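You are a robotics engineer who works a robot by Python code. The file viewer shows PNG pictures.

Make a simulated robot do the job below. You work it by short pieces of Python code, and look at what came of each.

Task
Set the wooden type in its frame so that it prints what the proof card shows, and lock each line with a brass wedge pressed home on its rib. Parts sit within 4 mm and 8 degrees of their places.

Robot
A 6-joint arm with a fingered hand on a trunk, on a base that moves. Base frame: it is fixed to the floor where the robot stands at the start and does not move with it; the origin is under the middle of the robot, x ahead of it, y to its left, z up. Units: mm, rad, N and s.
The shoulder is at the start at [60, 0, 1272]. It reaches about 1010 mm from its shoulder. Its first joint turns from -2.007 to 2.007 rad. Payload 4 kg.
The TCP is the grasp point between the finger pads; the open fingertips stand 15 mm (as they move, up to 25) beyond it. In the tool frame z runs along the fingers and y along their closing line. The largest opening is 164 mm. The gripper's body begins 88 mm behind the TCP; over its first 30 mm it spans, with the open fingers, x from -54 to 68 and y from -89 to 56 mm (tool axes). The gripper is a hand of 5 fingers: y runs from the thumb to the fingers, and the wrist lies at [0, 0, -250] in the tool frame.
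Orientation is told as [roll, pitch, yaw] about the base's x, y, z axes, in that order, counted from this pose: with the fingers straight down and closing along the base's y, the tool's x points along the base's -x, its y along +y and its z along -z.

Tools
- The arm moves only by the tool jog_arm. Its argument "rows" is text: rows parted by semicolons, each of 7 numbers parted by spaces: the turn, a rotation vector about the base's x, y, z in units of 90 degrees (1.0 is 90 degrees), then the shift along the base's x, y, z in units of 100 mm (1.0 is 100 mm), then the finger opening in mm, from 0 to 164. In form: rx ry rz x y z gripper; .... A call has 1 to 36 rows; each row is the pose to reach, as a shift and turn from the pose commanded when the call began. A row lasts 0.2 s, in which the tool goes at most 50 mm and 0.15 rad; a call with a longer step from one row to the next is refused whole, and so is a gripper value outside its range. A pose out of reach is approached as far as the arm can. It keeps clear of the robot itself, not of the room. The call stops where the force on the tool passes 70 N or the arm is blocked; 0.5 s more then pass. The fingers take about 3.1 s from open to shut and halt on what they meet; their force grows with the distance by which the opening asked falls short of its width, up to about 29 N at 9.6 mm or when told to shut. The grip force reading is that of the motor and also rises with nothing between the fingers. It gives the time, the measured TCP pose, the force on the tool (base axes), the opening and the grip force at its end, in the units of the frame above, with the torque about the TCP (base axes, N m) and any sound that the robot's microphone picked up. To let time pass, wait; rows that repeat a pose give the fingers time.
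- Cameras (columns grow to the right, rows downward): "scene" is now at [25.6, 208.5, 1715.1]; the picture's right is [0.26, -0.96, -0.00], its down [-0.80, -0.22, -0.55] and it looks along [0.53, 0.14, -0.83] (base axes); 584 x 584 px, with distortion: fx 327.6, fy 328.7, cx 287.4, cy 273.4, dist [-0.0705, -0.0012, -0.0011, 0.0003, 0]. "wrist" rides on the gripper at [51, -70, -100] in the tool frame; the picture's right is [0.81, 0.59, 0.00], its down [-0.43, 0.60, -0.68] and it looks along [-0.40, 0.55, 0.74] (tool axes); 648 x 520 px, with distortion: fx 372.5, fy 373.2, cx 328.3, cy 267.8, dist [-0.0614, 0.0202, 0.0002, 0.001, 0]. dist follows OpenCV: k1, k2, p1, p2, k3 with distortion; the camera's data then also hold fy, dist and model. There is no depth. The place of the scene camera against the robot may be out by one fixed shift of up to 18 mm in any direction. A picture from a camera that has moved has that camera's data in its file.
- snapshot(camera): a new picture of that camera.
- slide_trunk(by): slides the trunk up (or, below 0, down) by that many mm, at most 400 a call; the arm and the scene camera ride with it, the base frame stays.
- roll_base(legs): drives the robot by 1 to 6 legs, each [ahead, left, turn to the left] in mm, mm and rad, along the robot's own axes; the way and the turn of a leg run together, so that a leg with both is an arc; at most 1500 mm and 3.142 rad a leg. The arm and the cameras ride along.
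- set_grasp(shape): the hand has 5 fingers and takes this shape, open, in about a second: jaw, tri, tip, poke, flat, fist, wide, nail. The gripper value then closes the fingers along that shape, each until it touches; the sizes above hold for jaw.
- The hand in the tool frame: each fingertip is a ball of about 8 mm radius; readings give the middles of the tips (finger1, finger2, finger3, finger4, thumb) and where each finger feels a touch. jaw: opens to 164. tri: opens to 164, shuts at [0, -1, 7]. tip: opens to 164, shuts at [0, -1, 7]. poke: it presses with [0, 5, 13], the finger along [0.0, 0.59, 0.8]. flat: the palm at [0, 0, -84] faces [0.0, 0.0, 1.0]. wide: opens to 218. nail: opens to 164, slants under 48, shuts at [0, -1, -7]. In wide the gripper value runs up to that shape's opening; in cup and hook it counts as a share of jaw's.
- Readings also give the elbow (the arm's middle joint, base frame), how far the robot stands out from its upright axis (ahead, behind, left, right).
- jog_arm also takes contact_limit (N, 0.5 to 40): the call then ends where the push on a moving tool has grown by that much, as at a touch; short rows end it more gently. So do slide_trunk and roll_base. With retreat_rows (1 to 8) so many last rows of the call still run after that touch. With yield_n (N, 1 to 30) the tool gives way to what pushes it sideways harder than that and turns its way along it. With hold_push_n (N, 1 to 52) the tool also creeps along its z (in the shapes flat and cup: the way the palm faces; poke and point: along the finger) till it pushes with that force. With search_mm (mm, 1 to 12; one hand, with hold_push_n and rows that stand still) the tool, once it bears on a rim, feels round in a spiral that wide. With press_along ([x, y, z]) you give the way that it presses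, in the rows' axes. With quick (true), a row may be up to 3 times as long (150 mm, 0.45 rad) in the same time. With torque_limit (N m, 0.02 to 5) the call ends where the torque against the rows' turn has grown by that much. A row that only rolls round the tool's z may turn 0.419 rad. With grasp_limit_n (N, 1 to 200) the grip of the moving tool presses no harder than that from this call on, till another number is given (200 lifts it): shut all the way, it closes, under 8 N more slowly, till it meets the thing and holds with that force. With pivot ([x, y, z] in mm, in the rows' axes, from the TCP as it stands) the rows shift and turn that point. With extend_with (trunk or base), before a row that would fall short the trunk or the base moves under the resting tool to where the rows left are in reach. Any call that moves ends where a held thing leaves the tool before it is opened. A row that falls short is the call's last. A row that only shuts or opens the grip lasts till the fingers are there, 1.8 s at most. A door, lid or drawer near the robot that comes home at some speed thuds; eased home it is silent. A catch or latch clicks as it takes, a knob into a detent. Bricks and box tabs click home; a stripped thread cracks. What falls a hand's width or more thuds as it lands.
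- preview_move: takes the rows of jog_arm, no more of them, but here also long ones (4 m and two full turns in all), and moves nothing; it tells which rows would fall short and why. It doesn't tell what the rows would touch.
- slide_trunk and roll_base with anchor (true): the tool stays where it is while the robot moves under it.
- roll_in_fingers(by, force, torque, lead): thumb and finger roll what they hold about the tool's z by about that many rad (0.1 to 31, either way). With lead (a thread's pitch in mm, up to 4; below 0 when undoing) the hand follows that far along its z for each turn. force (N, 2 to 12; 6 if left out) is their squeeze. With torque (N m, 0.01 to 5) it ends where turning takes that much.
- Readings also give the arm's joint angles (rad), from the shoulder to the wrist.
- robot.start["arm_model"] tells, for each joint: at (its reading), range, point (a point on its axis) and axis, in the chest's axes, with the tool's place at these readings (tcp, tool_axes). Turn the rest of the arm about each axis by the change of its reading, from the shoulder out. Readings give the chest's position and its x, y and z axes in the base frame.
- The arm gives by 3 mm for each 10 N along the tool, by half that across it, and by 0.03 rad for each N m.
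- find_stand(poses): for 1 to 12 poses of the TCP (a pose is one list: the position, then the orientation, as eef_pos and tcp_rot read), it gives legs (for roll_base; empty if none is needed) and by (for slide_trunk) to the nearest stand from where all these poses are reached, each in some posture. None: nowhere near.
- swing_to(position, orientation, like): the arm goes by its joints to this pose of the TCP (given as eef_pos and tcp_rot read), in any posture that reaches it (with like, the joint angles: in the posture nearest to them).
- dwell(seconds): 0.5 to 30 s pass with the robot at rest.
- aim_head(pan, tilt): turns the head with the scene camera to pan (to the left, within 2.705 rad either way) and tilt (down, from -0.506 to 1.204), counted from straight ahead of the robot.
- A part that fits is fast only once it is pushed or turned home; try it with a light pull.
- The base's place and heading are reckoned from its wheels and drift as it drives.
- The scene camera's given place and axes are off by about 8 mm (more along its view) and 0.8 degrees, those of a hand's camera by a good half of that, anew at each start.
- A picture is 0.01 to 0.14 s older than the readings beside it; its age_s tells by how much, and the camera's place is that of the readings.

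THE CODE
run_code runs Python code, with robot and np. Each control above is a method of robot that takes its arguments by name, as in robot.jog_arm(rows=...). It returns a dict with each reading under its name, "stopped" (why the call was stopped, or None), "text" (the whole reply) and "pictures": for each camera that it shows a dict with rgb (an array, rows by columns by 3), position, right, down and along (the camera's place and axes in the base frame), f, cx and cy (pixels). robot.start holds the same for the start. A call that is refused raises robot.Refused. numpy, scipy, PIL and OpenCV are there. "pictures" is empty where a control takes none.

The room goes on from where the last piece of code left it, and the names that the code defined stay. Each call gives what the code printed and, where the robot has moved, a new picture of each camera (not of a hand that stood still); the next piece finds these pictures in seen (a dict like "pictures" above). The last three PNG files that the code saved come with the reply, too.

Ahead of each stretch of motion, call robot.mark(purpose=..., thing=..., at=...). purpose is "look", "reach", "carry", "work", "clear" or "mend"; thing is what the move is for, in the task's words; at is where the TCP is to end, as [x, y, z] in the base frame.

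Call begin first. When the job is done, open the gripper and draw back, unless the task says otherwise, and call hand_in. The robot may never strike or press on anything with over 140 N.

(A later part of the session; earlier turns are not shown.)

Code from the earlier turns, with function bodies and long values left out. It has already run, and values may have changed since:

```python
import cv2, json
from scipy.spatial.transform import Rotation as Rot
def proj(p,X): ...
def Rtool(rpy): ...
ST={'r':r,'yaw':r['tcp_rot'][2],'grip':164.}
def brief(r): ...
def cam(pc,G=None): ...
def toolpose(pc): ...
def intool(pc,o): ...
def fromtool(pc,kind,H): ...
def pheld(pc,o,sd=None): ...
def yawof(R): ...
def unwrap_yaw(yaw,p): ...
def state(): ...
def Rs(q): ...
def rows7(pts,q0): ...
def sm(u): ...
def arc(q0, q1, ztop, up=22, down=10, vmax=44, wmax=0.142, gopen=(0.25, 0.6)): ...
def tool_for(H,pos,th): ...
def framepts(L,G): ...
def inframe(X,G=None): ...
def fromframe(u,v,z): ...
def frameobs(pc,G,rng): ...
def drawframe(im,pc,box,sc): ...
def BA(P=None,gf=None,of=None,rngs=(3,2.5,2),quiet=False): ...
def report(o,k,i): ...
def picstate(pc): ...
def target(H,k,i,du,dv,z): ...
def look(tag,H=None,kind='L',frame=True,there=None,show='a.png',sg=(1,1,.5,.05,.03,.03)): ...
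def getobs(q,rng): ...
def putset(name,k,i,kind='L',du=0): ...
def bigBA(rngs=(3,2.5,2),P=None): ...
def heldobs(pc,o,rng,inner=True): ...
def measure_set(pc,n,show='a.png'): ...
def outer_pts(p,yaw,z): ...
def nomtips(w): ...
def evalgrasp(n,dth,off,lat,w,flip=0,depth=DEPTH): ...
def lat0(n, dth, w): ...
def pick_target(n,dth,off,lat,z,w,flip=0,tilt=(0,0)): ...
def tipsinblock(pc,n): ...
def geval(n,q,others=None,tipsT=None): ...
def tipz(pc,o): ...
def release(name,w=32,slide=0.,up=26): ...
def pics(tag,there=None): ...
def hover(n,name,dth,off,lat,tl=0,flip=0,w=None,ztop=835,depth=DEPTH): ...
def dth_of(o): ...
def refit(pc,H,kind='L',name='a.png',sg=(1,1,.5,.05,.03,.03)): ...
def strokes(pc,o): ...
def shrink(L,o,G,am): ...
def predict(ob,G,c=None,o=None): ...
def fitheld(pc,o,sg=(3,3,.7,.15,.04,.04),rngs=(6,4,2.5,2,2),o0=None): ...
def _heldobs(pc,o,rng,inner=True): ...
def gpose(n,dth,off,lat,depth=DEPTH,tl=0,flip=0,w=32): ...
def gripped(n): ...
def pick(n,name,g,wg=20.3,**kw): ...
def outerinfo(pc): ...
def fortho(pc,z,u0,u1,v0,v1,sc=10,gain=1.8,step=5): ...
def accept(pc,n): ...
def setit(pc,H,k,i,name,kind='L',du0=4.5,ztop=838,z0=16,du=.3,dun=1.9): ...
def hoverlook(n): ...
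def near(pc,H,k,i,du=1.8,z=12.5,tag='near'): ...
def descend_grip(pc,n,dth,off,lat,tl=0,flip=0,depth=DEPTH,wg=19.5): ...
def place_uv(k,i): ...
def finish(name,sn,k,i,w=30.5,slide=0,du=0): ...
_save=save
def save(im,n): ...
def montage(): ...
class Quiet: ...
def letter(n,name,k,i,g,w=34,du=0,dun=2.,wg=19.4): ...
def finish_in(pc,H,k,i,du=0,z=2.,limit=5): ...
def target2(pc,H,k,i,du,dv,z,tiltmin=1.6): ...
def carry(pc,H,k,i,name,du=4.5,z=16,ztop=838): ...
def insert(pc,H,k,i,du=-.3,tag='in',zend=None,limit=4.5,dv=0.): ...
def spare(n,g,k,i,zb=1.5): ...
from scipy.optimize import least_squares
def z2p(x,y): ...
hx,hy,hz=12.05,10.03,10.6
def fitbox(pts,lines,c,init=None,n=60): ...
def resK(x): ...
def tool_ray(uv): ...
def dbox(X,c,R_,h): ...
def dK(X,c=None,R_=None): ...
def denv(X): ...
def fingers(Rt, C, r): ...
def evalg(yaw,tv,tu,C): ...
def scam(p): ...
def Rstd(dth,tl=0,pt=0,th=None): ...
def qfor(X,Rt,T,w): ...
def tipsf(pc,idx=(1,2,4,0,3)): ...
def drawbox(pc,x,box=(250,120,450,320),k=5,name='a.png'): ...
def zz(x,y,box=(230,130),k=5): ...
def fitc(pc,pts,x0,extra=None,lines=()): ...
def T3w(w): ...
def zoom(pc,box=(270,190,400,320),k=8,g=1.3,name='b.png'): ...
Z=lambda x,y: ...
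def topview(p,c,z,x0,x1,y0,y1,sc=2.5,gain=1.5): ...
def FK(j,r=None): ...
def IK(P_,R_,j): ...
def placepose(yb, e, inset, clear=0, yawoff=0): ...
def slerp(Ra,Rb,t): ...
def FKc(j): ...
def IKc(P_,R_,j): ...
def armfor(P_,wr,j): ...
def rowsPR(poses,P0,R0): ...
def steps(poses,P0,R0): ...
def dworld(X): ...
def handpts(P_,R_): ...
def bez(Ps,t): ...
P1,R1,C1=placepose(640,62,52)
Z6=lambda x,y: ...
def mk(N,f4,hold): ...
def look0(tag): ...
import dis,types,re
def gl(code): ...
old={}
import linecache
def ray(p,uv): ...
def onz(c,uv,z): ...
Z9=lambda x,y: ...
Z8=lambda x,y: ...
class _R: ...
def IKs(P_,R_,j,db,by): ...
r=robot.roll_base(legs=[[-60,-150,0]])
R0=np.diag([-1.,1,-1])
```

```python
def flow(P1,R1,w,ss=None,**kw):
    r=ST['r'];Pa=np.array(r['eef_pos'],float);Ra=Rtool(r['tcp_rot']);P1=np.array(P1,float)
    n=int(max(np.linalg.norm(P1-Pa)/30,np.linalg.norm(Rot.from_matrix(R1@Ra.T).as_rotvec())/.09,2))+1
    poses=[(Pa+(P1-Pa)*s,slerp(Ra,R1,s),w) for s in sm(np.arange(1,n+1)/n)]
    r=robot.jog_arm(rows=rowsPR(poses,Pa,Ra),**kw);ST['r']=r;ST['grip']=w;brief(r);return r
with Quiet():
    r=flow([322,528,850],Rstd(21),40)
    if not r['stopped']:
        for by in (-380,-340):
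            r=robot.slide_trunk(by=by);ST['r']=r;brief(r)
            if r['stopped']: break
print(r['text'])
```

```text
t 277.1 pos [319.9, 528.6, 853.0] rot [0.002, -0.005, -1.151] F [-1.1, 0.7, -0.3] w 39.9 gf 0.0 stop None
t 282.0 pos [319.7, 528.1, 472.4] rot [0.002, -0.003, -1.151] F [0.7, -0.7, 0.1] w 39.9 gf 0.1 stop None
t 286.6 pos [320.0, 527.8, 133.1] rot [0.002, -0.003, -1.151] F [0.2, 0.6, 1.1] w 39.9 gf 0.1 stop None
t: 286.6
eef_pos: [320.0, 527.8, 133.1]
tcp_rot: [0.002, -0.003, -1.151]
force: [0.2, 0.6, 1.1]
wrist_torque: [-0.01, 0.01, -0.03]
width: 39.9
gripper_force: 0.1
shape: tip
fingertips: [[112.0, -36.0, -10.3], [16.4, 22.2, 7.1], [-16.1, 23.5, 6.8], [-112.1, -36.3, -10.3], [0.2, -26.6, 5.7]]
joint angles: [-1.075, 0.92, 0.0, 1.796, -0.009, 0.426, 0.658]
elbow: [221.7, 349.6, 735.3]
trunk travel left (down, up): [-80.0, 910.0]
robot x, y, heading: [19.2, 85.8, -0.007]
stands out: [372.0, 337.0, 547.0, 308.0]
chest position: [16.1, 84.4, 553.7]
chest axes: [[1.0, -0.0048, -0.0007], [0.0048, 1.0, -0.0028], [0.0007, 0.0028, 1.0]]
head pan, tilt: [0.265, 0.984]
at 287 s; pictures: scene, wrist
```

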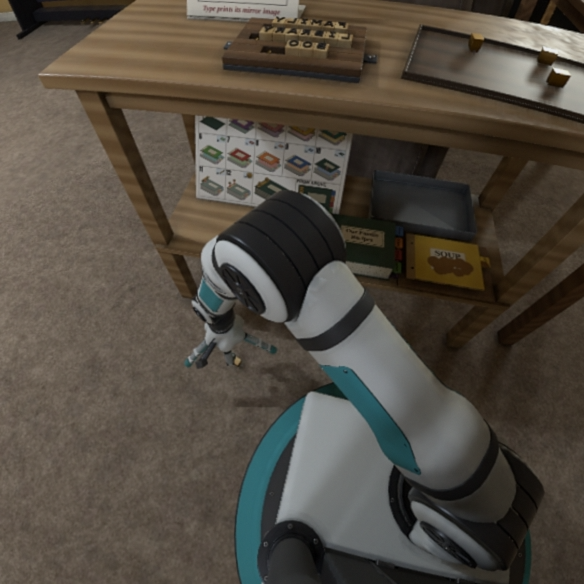

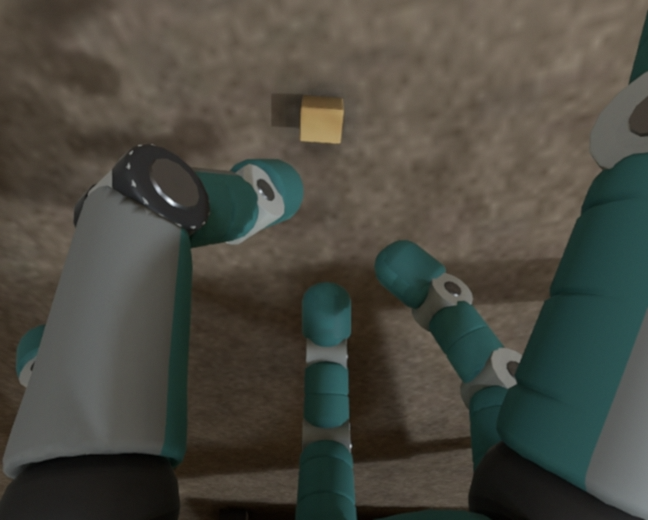

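```python
pc=look0('K floor');zoom(pc,(265,75,365,160),11,1.5,'a.png')
sc=seen['scene'];im=sc['rgb'][345:380,218:258];_save(np.clip(cv2.resize(im,None,fx=22,fy=22,interpolation=cv2.INTER_CUBIC)*1.4,0,255).astype(np.uint8),'b.png')
c=cam(pc);print(c['position'],sc['position'])
```

```text
[235.58 545.89 235.15] [ 40.8 294.1 996.6]
at 287 s; pictures: a.png, b.png
```

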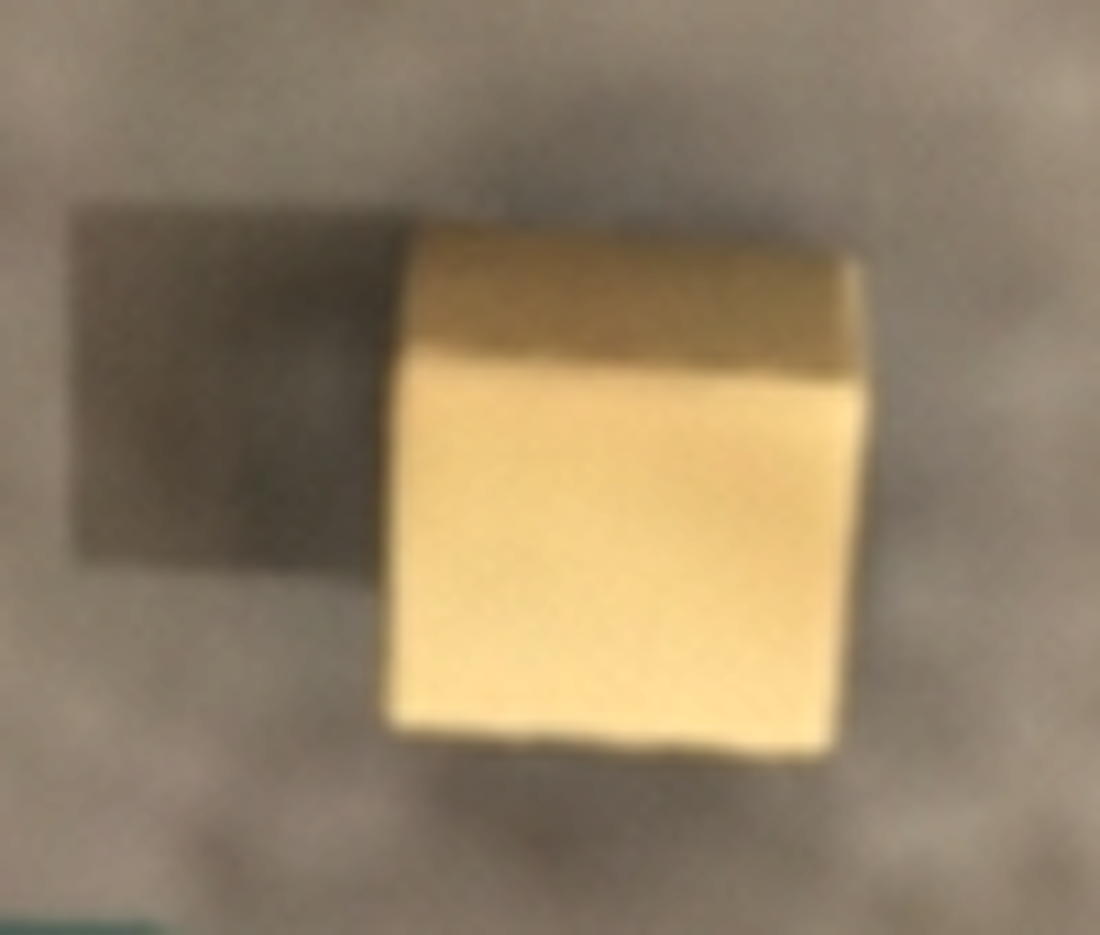

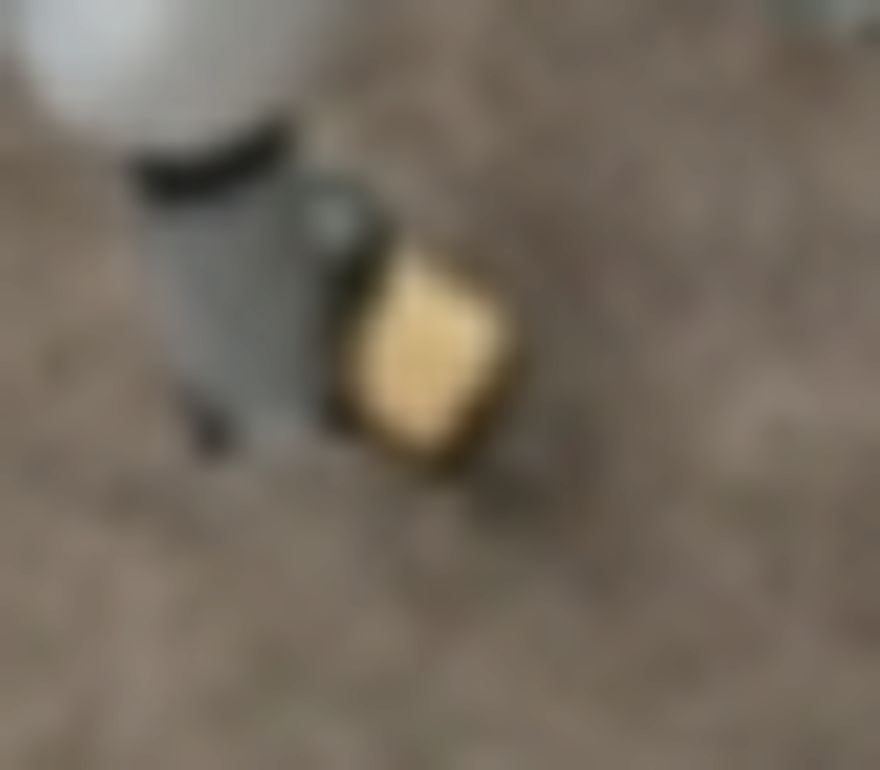

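```python
Z11=lambda x,y: zz(x,y,(265,75),11)
Q=np.array([Z11(*p_) for p_ in [(400,349),(872,383),(837,762),(383,728),(413,221),(861,255)]])
S=np.array([[-1,-1,1],[-1,1,1],[1,1,1],[1,-1,1],[-1,-1,0],[-1,1,0]])*[.5,.5,1]
def f(x):
    W=np.r_[x[:2],0]+(S*x[3:6])@Rot.from_euler('z',x[2]).as_matrix().T;return (proj(c,W)-Q).ravel()
s=least_squares(f,[320,528,-.2,21,24,20]);print(s.x,np.degrees(s.x[2]),s.fun.round(1))
for dims in ((21.2,24.1,20.1),(20.1,24.1,21.2)):
    def f2_(x):
        W=x[[0,1,3]]+(S*dims)@Rot.from_euler('z',x[2]).as_matrix().T;return (proj(c,W)-Q).ravel()
    s2=least_squares(f2_,[320,528,-.2,0]);print(dims,s2.x,s2.cost,s2.fun.round(1))
im=pc['p']['rgb'][85:160,265:365].astype(float);big=cv2.resize(im,None,fx=11,fy=11,interpolation=cv2.INTER_CUBIC);_save(np.clip((big-30)*3,0,255).astype(np.uint8),'a.png')
```

```text
[317.71 524.14  -0.28  20.56  24.69  20.13] -15.951016712472779 [-0.5 -0.1  0.1  0.1 -0.2 -0.1  0.2  0.1  0.3  0.   0.1  0. ]
(21.2, 24.1, 20.1) [317.74 524.13  -0.28   0.26] 1.6798023432514761 [ 0.1 -0.4 -0.4 -0.3 -0.7  0.6  0.6  0.9  0.8 -0.3 -0.3 -0.4]
(20.1, 24.1, 21.2) [316.36 524.5   -0.28   2.79] 0.6553434175541571 [-0.3  0.2 -0.1  0.4 -0.3  0.   0.3  0.2  0.6 -0.4 -0.1 -0.5]
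at 287 s; pictures: a.png
```

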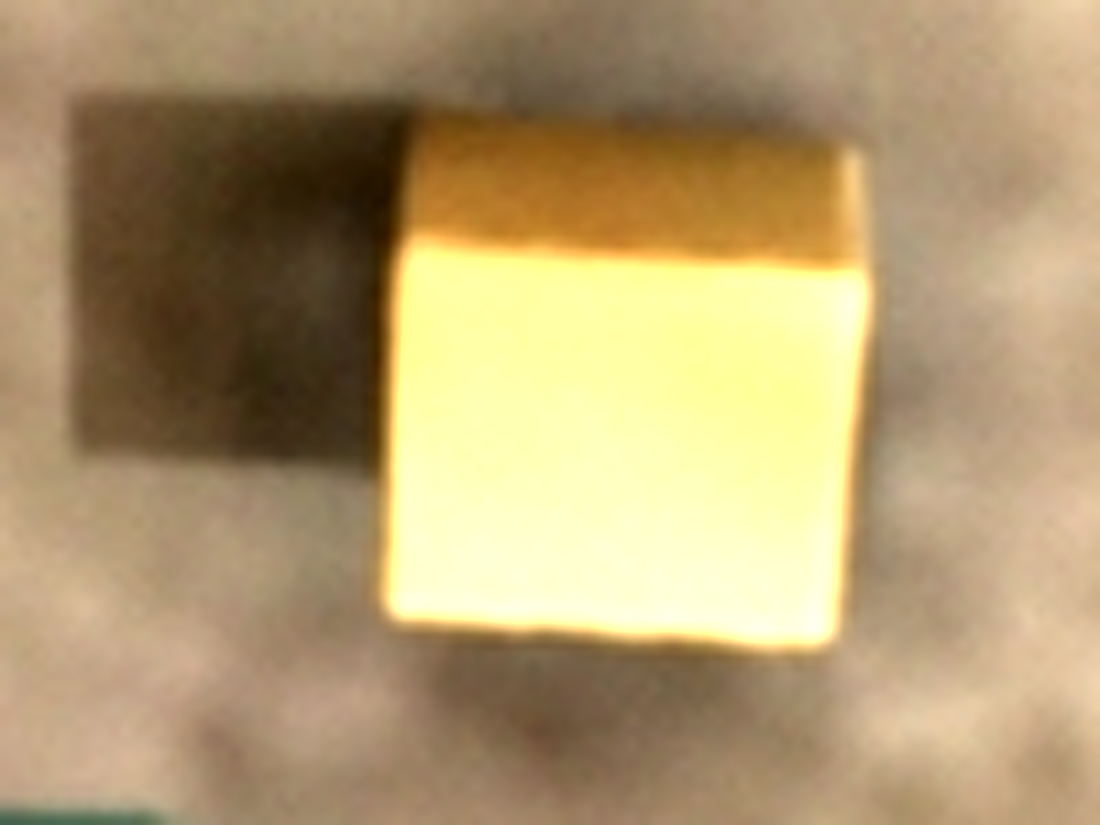

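```python
def loc(Cb,th,v,u,z): return np.array([Cb[0]+v*np.cos(th)-u*np.sin(th),Cb[1]+v*np.sin(th)+u*np.cos(th),z])
def flowto(pc,P1,R1,w,**kw):
    # like flow, but from the picture's pose
    Pa,Ra=toolpose(pc);P1=np.array(P1,float)
    n=int(max(np.linalg.norm(P1-Pa)/26,np.linalg.norm(Rot.from_matrix(R1@Ra.T).as_rotvec())/.09,2))+1
    poses=[(Pa+(P1-Pa)*s,slerp(Ra,R1,s),w) for s in sm(np.arange(1,n+1)/n)]
    r=robot.jog_arm(rows=rowsPR(poses,Pa,Ra),**kw);ST['r']=r;ST['grip']=w;brief(r);return r
Cb=np.array([316.8,524.4]);thb=np.radians(-16);w=64
Rb=Rstd(18,0,0,thb);T3=np.array(nomtips(w)[2])
with Quiet():
    r=flowto(pc,loc(Cb,thb,23,0,42)-Rb@T3,Rb,w)
pc=look0('K floor2');zoom(pc,(270,150,390,290),8,1.5,'a.png');print(r['fingertips'],toolpose(pc)[0])
```

```text
t 288.6 pos [306.4, 540.9, 46.5] rot [-0.004, 0.005, -1.537] F [0.5, -0.2, -0.2] w 64.0 gf 0.0 stop None
[[112.0, -36.0, -10.3], [22.8, 31.6, 7.6], [-23.3, 32.0, 5.9], [-112.1, -36.3, -10.3], [0.1, -40.7, 6.7]] [306.59 542.24  46.91]
at 289 s; pictures: scene, wrist, a.png
```

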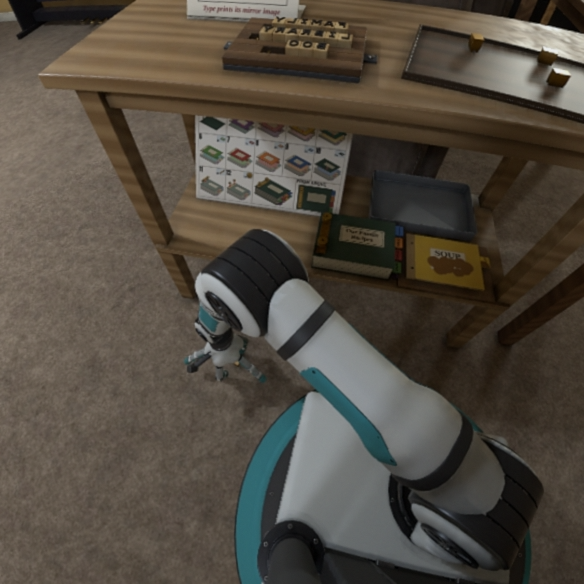

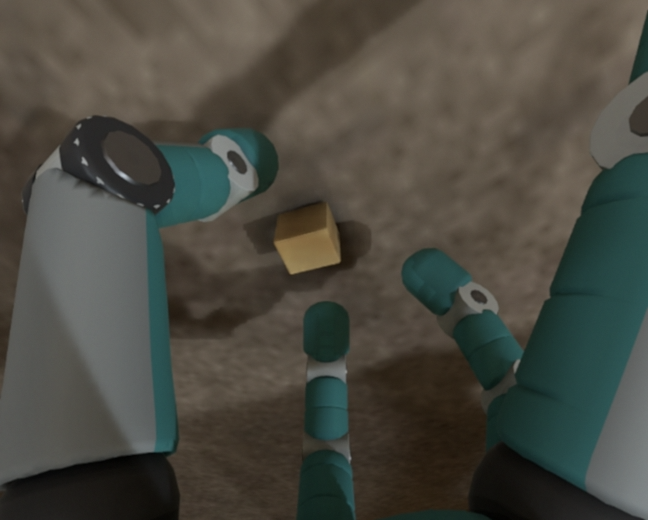

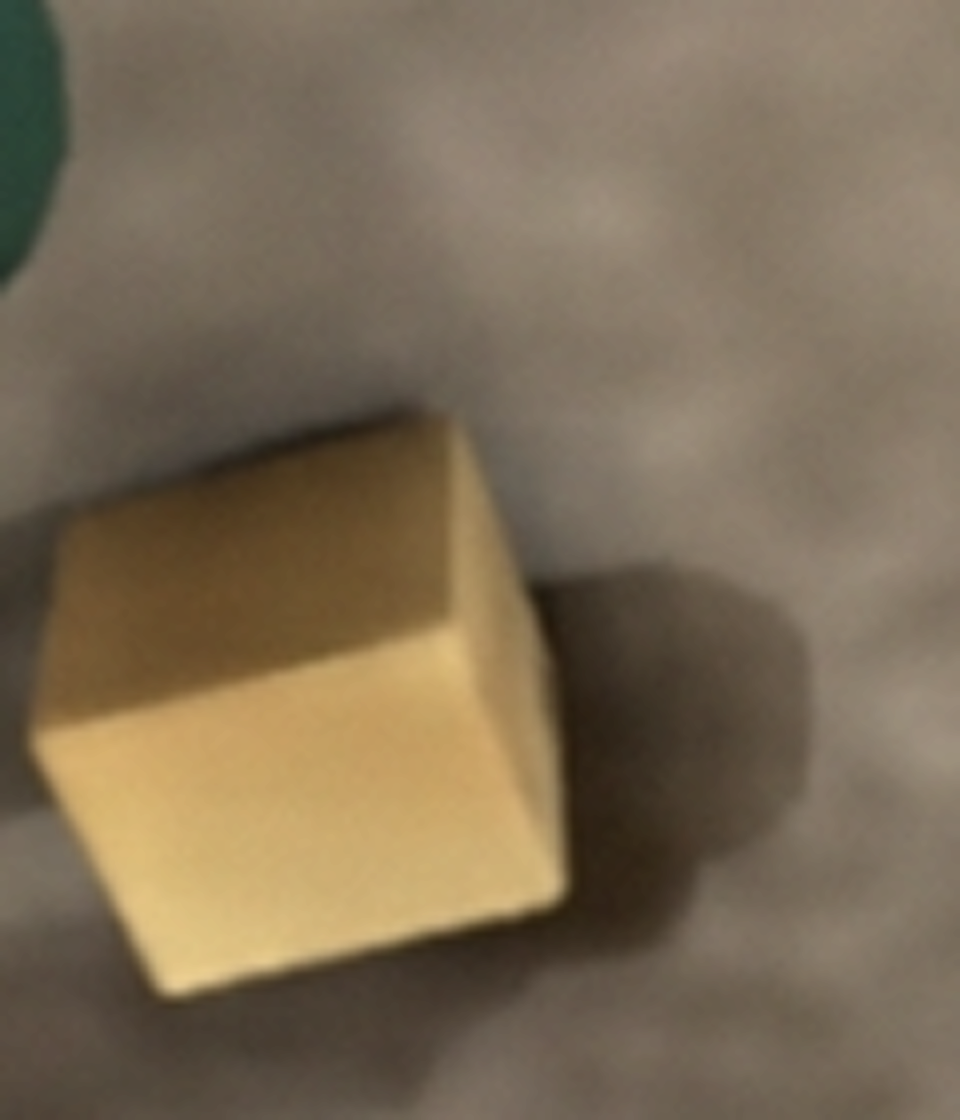

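```python
def fitflat(pc,Q,S,dims,x0,zprior=None):
    c=cam(pc);S=np.array(S)*[.5,.5,1]
    def f(x):
        W=x[[0,1,3]]+(S*dims)@Rot.from_euler('z',x[2]).as_matrix().T;e=(proj(c,W)-Q).ravel()/.6
        return np.r_[e,(x[3]-zprior[0])/zprior[1]] if zprior else e
    s=least_squares(f,x0);print('fit',s.x,np.degrees(s.x[2]),s.fun.round(1));return s.x
Zb=lambda x,y: zz(x,y,(270,150),8)
Q=np.array([Zb(*p_) for p_ in [(28,738),(457,627),(572,900),(163,1003),(62,517),(457,408)]])
xf=fitflat(pc,Q,[[-1,-1,1],[-1,1,1],[1,1,1],[1,-1,1],[-1,-1,0],[-1,1,0]],(20.1,24.1,21.2),[317,524,-.28,2],(2.,2.))
Cb=xf[:2];thb=xf[2];zf=xf[3]-1.5
def tipover(pc,Cb,thb,zf,a,hc,w=64,u=0,end=58):
    Pa,Ra=toolpose(pc);Rb=Rstd(18,0,0,thb);T3=(np.array(nomtips(w)[2])+pc['r']['fingertips'][2])/2
    now=Pa+Ra@T3;v0=(now[:2]-Cb)@[np.cos(thb),np.sin(thb)]
    path=[(max(v0,a/2+11) if v0>a/2+9 else a/2+11,max(now[2]-zf-7,hc+9)),(a/2+11.5,hc+4),(a/2+10.5,hc),(a/2+8,hc)]
    for ph in np.radians(np.linspace(0,end,7)[1:]):
        x_,z_=a+8,hc-6*ph;path.append((-a/2+x_*np.cos(ph)-z_*np.sin(ph),x_*np.sin(ph)+z_*np.cos(ph)))
    print(np.round(path,1).tolist())
    poses=[(loc(Cb,thb,v_,u,zf+z_)-Rb@T3,Rb,w) for v_,z_ in path]
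    r=robot.jog_arm(rows=rowsPR(poses,Pa,Ra),contact_limit=4);ST['r']=r;ST['grip']=w;brief(r);return r
with Quiet():
    r=tipover(pc,Cb,thb,zf,20.1,18.5)
pc=look0('K floor3');zoom(pc,(240,140,400,300),6,1.5,'a.png')
```

```text
fit [316.72 525.81  -0.28   2.86] -16.100991268306384 [-0.3  0.3 -0.1 -0.4 -0.9  0.9  0.7 -0.2  0.8 -0.2 -0.1 -0.4  0.4]
t 291.3 pos [277.2, 548.4, 37.7] rot [-0.001, -0.005, -1.538] F [0.5, -0.4, -0.2] w 64.1 gf 0.0 stop None
at 291 s; pictures: scene, wrist, a.png
```

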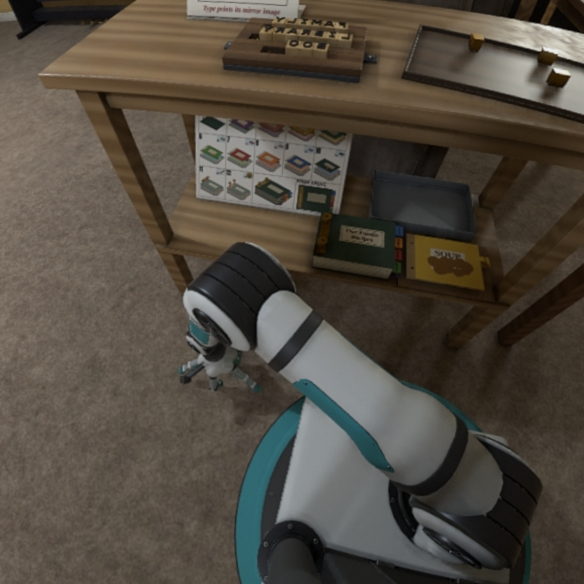

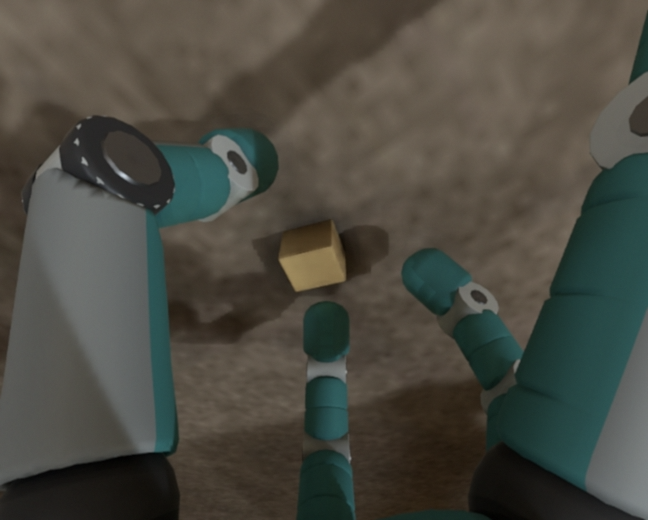

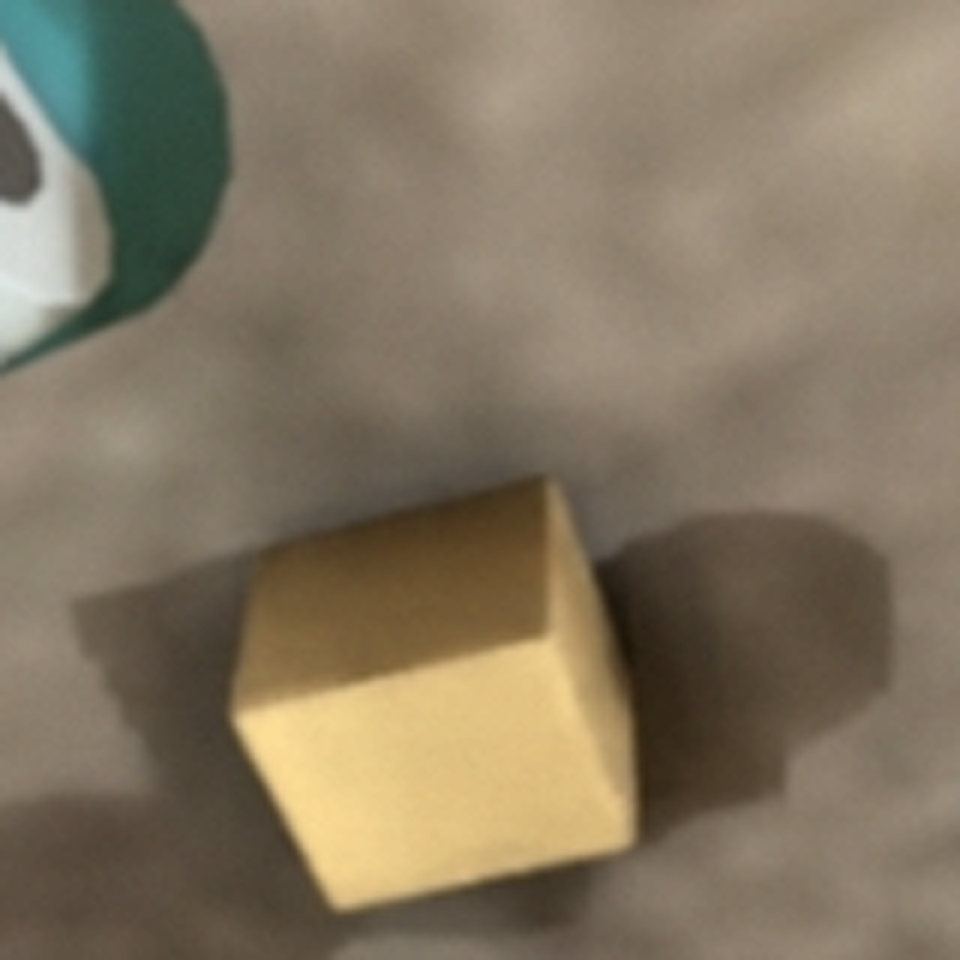

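```python
Zc=lambda x,y: zz(x,y,(240,140),6)
Q=np.array([Zc(*p_) for p_ in [(229,714),(551,637),(639,845),(336,916),(258,549),(552,473)]])
Sx=[[-1,-1,1],[-1,1,1],[1,1,1],[1,-1,1],[-1,-1,0],[-1,1,0]]
xa=fitflat(pc,Q,Sx,(20.1,24.1,21.2),[297,530,-.28,2]);xb=fitflat(pc,Q,Sx,(21.2,24.1,20.1),[297,530,-.28,2])
print(np.linalg.norm(xb[:2]-Cb),zf,toolpose(pc)[0],pc['r']['eef_pos'])
```

```text
fit [294.72 531.41  -0.27   0.08] -15.733624776370897 [ 0.5  2.8  0.6  1.6 -1.  -0.7 -0.4 -1.2  0.3 -1.   0.1 -1.9]
fit [295.28 531.05  -0.28   0.34] -16.108710815245505 [ 0.4  0.8  0.3  0.1 -0.7  0.6  0.4 -0.5 -0.2 -0.3 -0.2 -0.8]
22.07318893332937 1.35566831517855 [278.45 549.5   38.87] [277.2, 548.4, 37.7]
at 291 s; pictures: none, as the robot has not moved
```

```python
Cb=xb[:2]+.5*np.array([np.cos(xb[2]),np.sin(xb[2])]);thb=xb[2];zf=.8
with Quiet():
    r=tipover(pc,Cb,thb,zf,22.2,16.3,end=62)
pc=look0('K floor4');zoom(pc,(240,140,400,300),6,1.5,'a.png')
```

```text
t 293.9 pos [257.1, 553.1, 35.2] rot [0.006, -0.004, -1.538] F [-1.1, -0.5, 0.3] w 64.1 gf 0.0 stop None
at 294 s; pictures: scene, wrist, a.png
```

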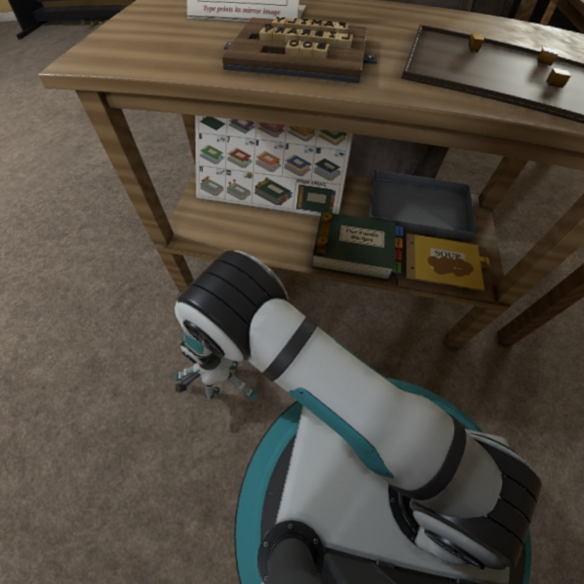

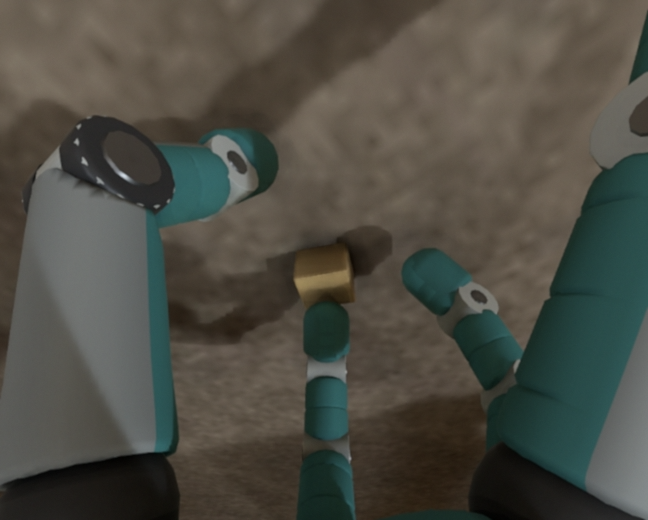

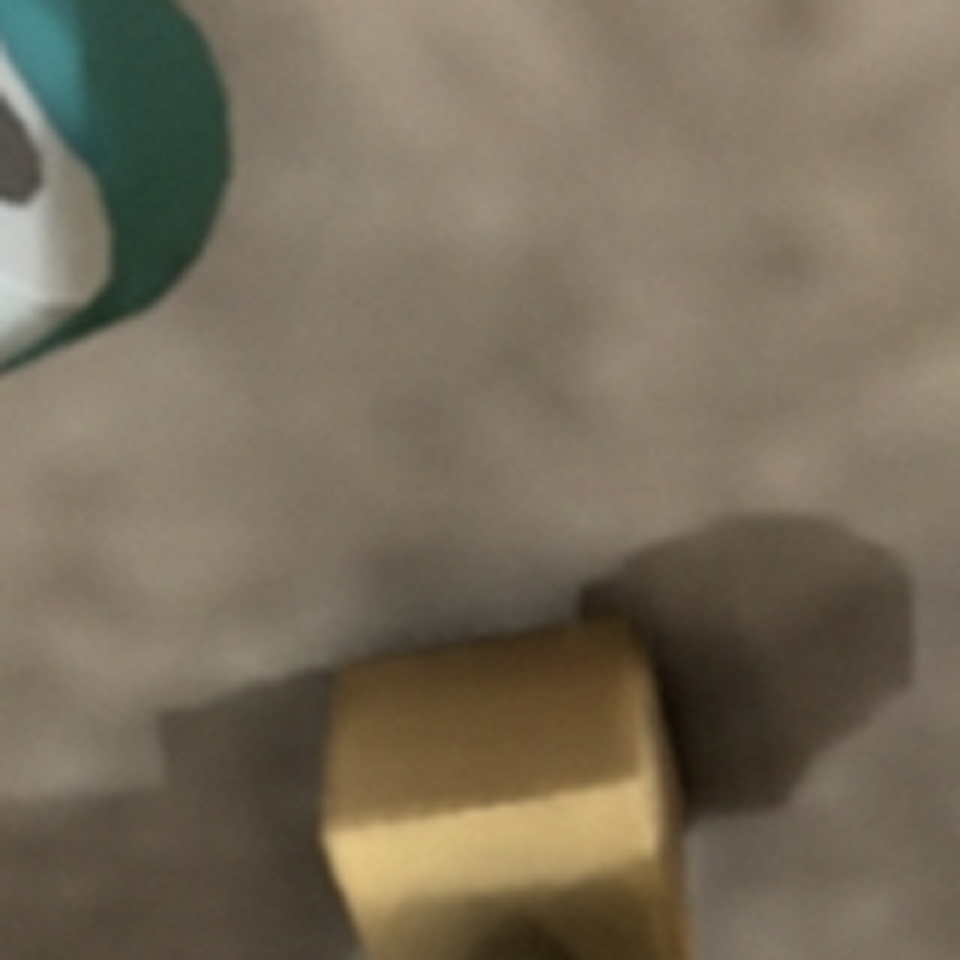

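```python
zoom(pc,(270,220,380,330),9,1.7,'a.png')
Q=np.array([Zc(*p_) for p_ in [(321,838),(647,779),(337,667),(638,616)]])
xb=fitflat(pc,Q,[[-1,-1,1],[-1,1,1],[-1,-1,0],[-1,1,0]],(21.2,24.1,20.1),[285,530,-.28,.5],(.6,1))
Pa,Ra=toolpose(pc);print(Pa+Ra@pc['r']['fingertips'][2])
```

```text
fit [287.53 532.5   -0.37   0.73] -21.005644871939463 [ 0.7  0.4 -0.6  1.9  0.8 -1.  -0.9 -1.5  0.1]
[290.96 530.3   31.26]
at 294 s; pictures: a.png
```

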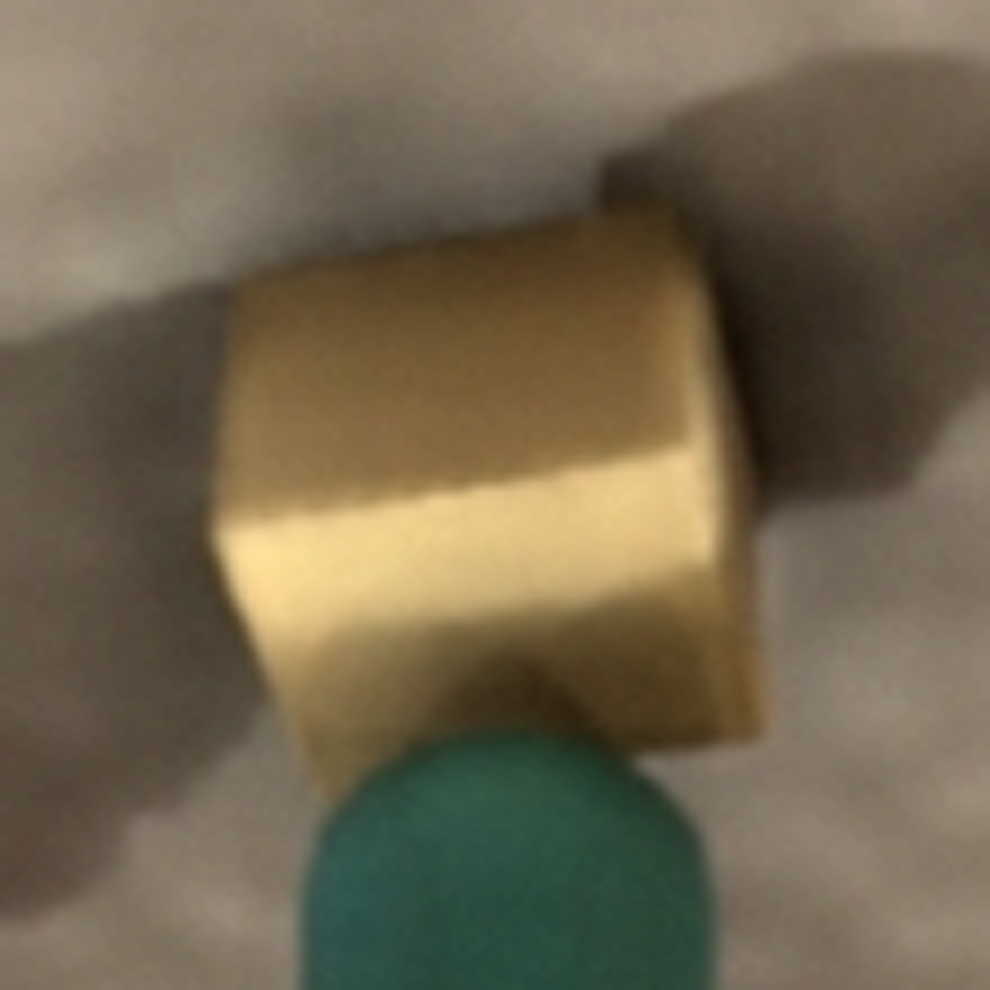

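```python
Cb=xb[:2];thb=xb[2];zf=.7
def pushpath(pc,Cb,thb,path,w=64,u=0,lim=4):
    Pa,Ra=toolpose(pc);Rb=Rstd(18,0,0,thb);T3=(np.array(nomtips(w)[2])+pc['r']['fingertips'][2])/2
    poses=[(loc(Cb,thb,v_,u,zf+z_)-Rb@T3,Rb,w) for v_,z_ in path]
    r=robot.jog_arm(rows=rowsPR(poses,Pa,Ra),contact_limit=lim);ST['r']=r;ST['grip']=w;brief(r);return r
with Quiet():
    r=pushpath(pc,Cb,thb,[(15,31),(23,23),(23,15),(20,13.5),(16.3,13.5),(12.7,16.5),(9.2,19.6),(6,22.4)])
pc=look0('K floor5');zoom(pc,(270,200,390,330),8,1.7,'a.png')
```

```text
t 296.6 pos [260.7, 555.1, 29.3] rot [-0.006, 0.002, -1.625] F [-0.8, -0.1, -0.1] w 64.1 gf 0.0 stop None
at 297 s; pictures: scene, wrist, a.png
```

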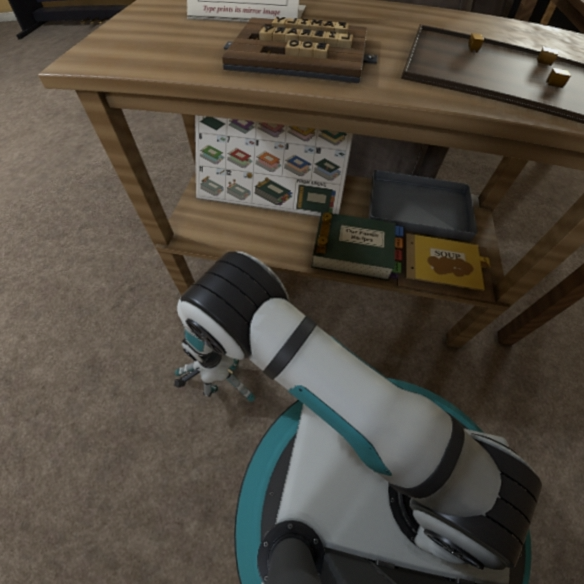

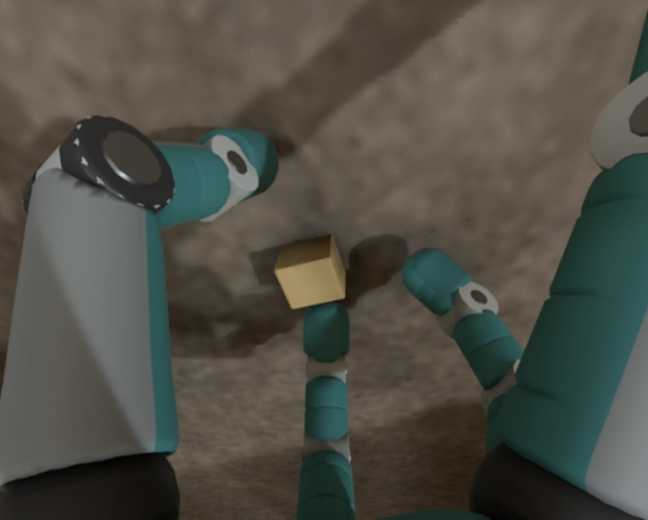

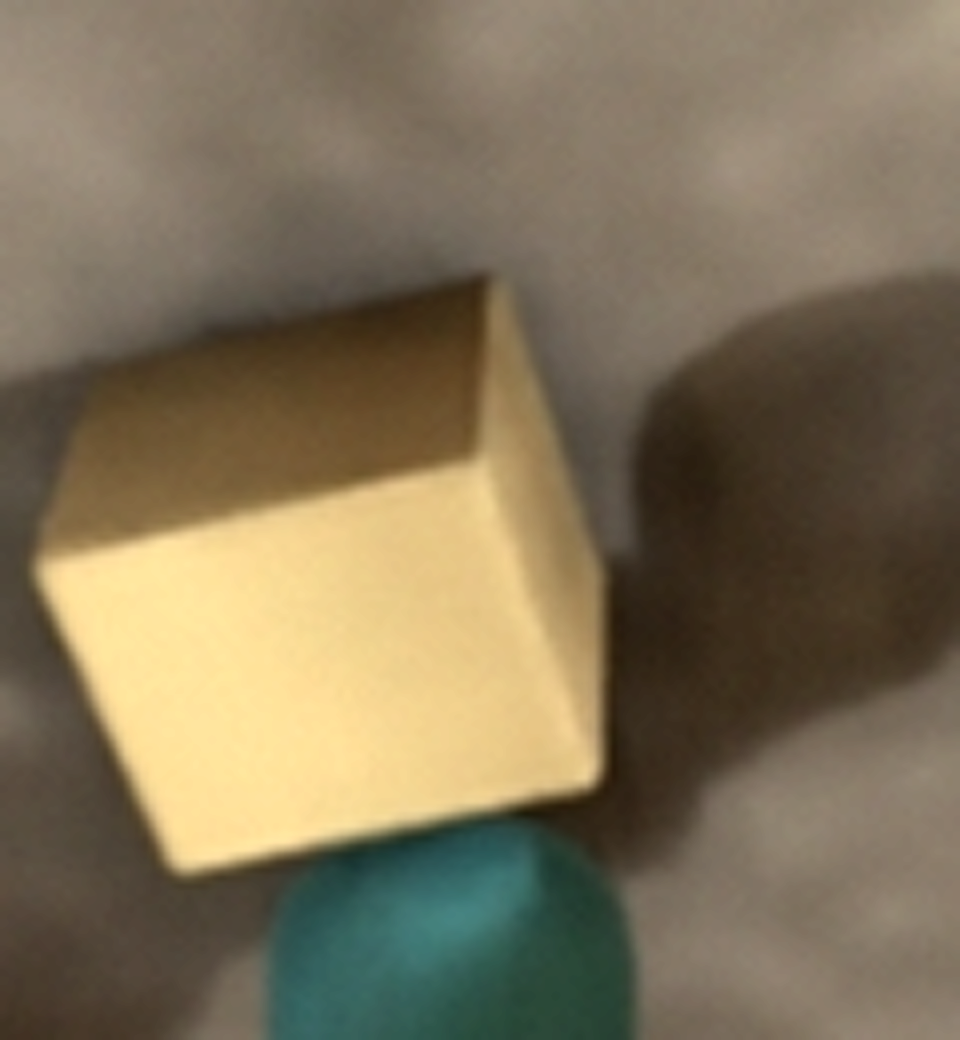

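```python
Zd=lambda x,y: zz(x,y,(270,200),8)
pts=[((-1,1,-1),Zd(31,570)),((1,1,-1),Zd(483,457)),((1,1,1),Zd(606,791)),((-1,1,1),Zd(178,886)),((-1,-1,-1),Zd(102,371)),((1,-1,-1),Zd(498,268)),((1,-1,1),Zd(609,570))]
vv=np.array([np.cos(thb),np.sin(thb),0]);uu=np.array([-vv[1],vv[0],0])
with Quiet():
    xq=fitc(pc,pts,np.r_[280,535,12,Rot.from_matrix(np.c_[uu,[0,0,1],vv]).as_rotvec()],lambda x,R_:[((x[:3]+R_@[0,-hy,-hz])[2]-.7)/1.])
Rq=Rot.from_rotvec(xq[3:]).as_matrix();piv=xq[:3]+Rq@[0,-hy,-hz];print(xq[:3],Rq,'pivot',piv,'tilt',np.degrees(np.arcsin(Rq[2,2])),'yaw',np.degrees(np.arctan2(Rq[1,2],Rq[0,2])))
Pa,Ra=toolpose(pc);T3=(np.array(nomtips(64)[2])+pc['r']['fingertips'][2])/2;ball=Pa+Ra@T3;print(ball,(ball-xq[:3])@Rq)
drawbox(pc,xq,box=(270,200,390,330),k=6)
```

```text
[277.35 536.    12.89] [[ 0.35 -0.15  0.92]
 [ 0.94  0.05 -0.35]
 [ 0.    0.99  0.16]] pivot [269.06 539.17   1.3 ] tilt 9.149362668442905 yaw -20.670411695687054
[293.17 530.83  24.39] [ 0.78  8.71 18.24]
at 297 s; pictures: a.png
```

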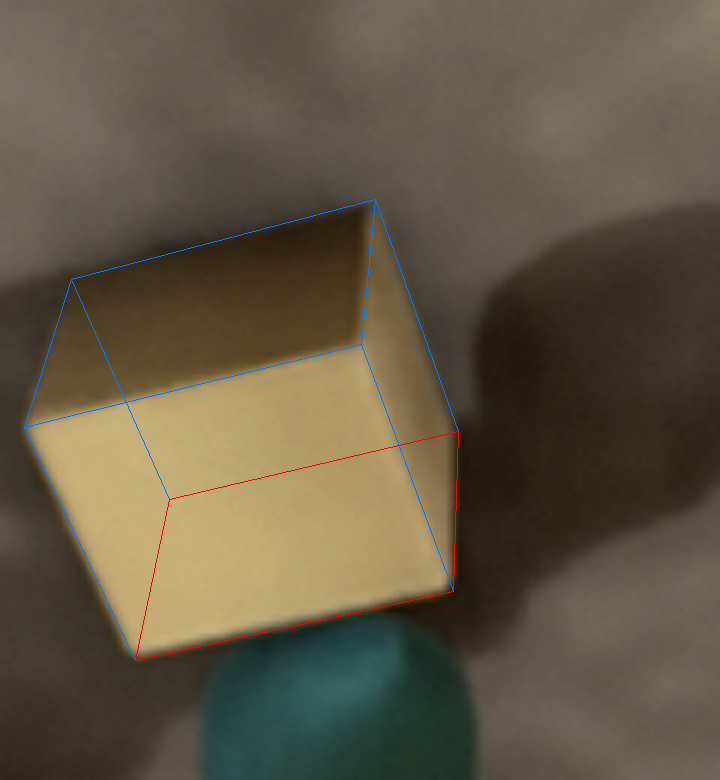

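```python
thb=np.arctan2(Rq[1,2],Rq[0,2]);zf=piv[2];p0=np.radians(9.15);path=[]
for ph in np.radians([16,23,30,37,44,51,58]):
    x_,z_=28.8,18.7-8*(ph-p0);path.append((x_*np.cos(ph)-z_*np.sin(ph)-1.0*min(1,(ph-p0)/.3),x_*np.sin(ph)+z_*np.cos(ph)))
print(np.round(path,1).tolist())
with Quiet():
    r=pushpath(pc,piv[:2],thb,path,u=.5,lim=5)
pc=look0('K floor6');zoom(pc,(260,190,390,330),7,1.7,'a.png')
```

```text
[[22.4, 25.0], [19.2, 26.7], [16.0, 28.1], [13.1, 29.2], [10.1, 30.0], [7.1, 30.5], [4.2, 30.7]]
t 298.5 pos [241.8, 563.3, 38.3] rot [0.006, -0.001, -1.625] F [1.3, -0.4, 2.7] w 64.8 gf 0.1 stop None
    touch: [-, -, [-28.5, 30.7, 16.0], -, -]
at 299 s; pictures: scene, wrist, a.png
```

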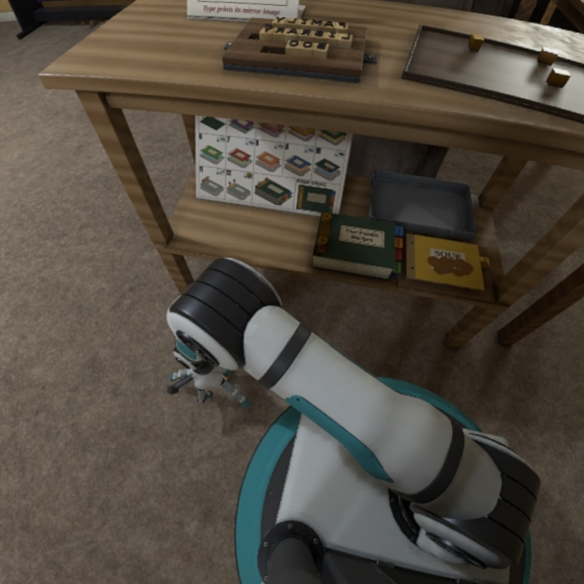

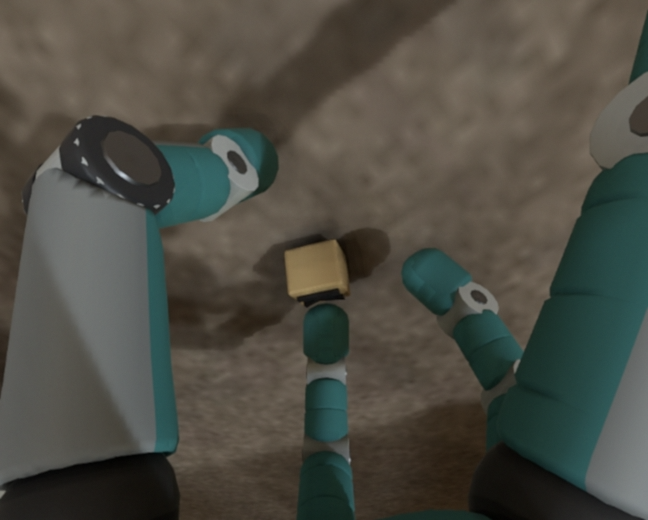

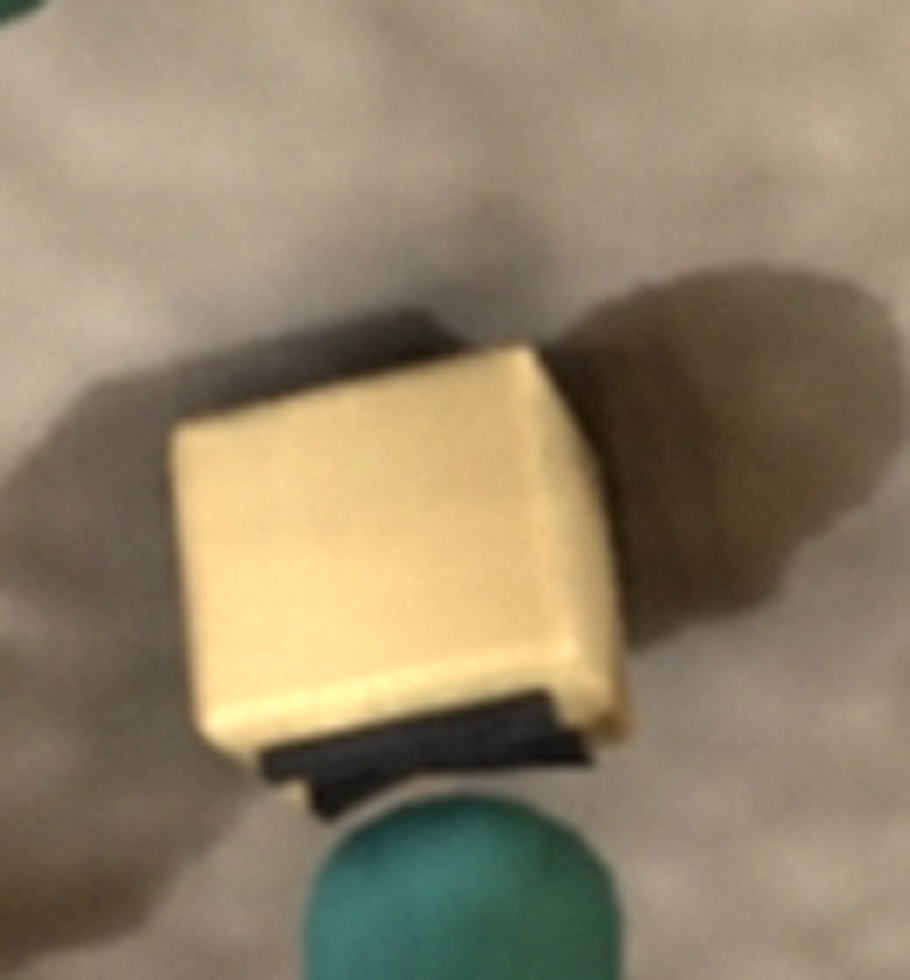

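```python
s=robot.snapshot(camera='wrist');pc['p']=s['pictures']['wrist'];zoom(pc,(260,190,390,330),7,1.7,'a.png')
```

```text
at 299 s; pictures: a.png
```

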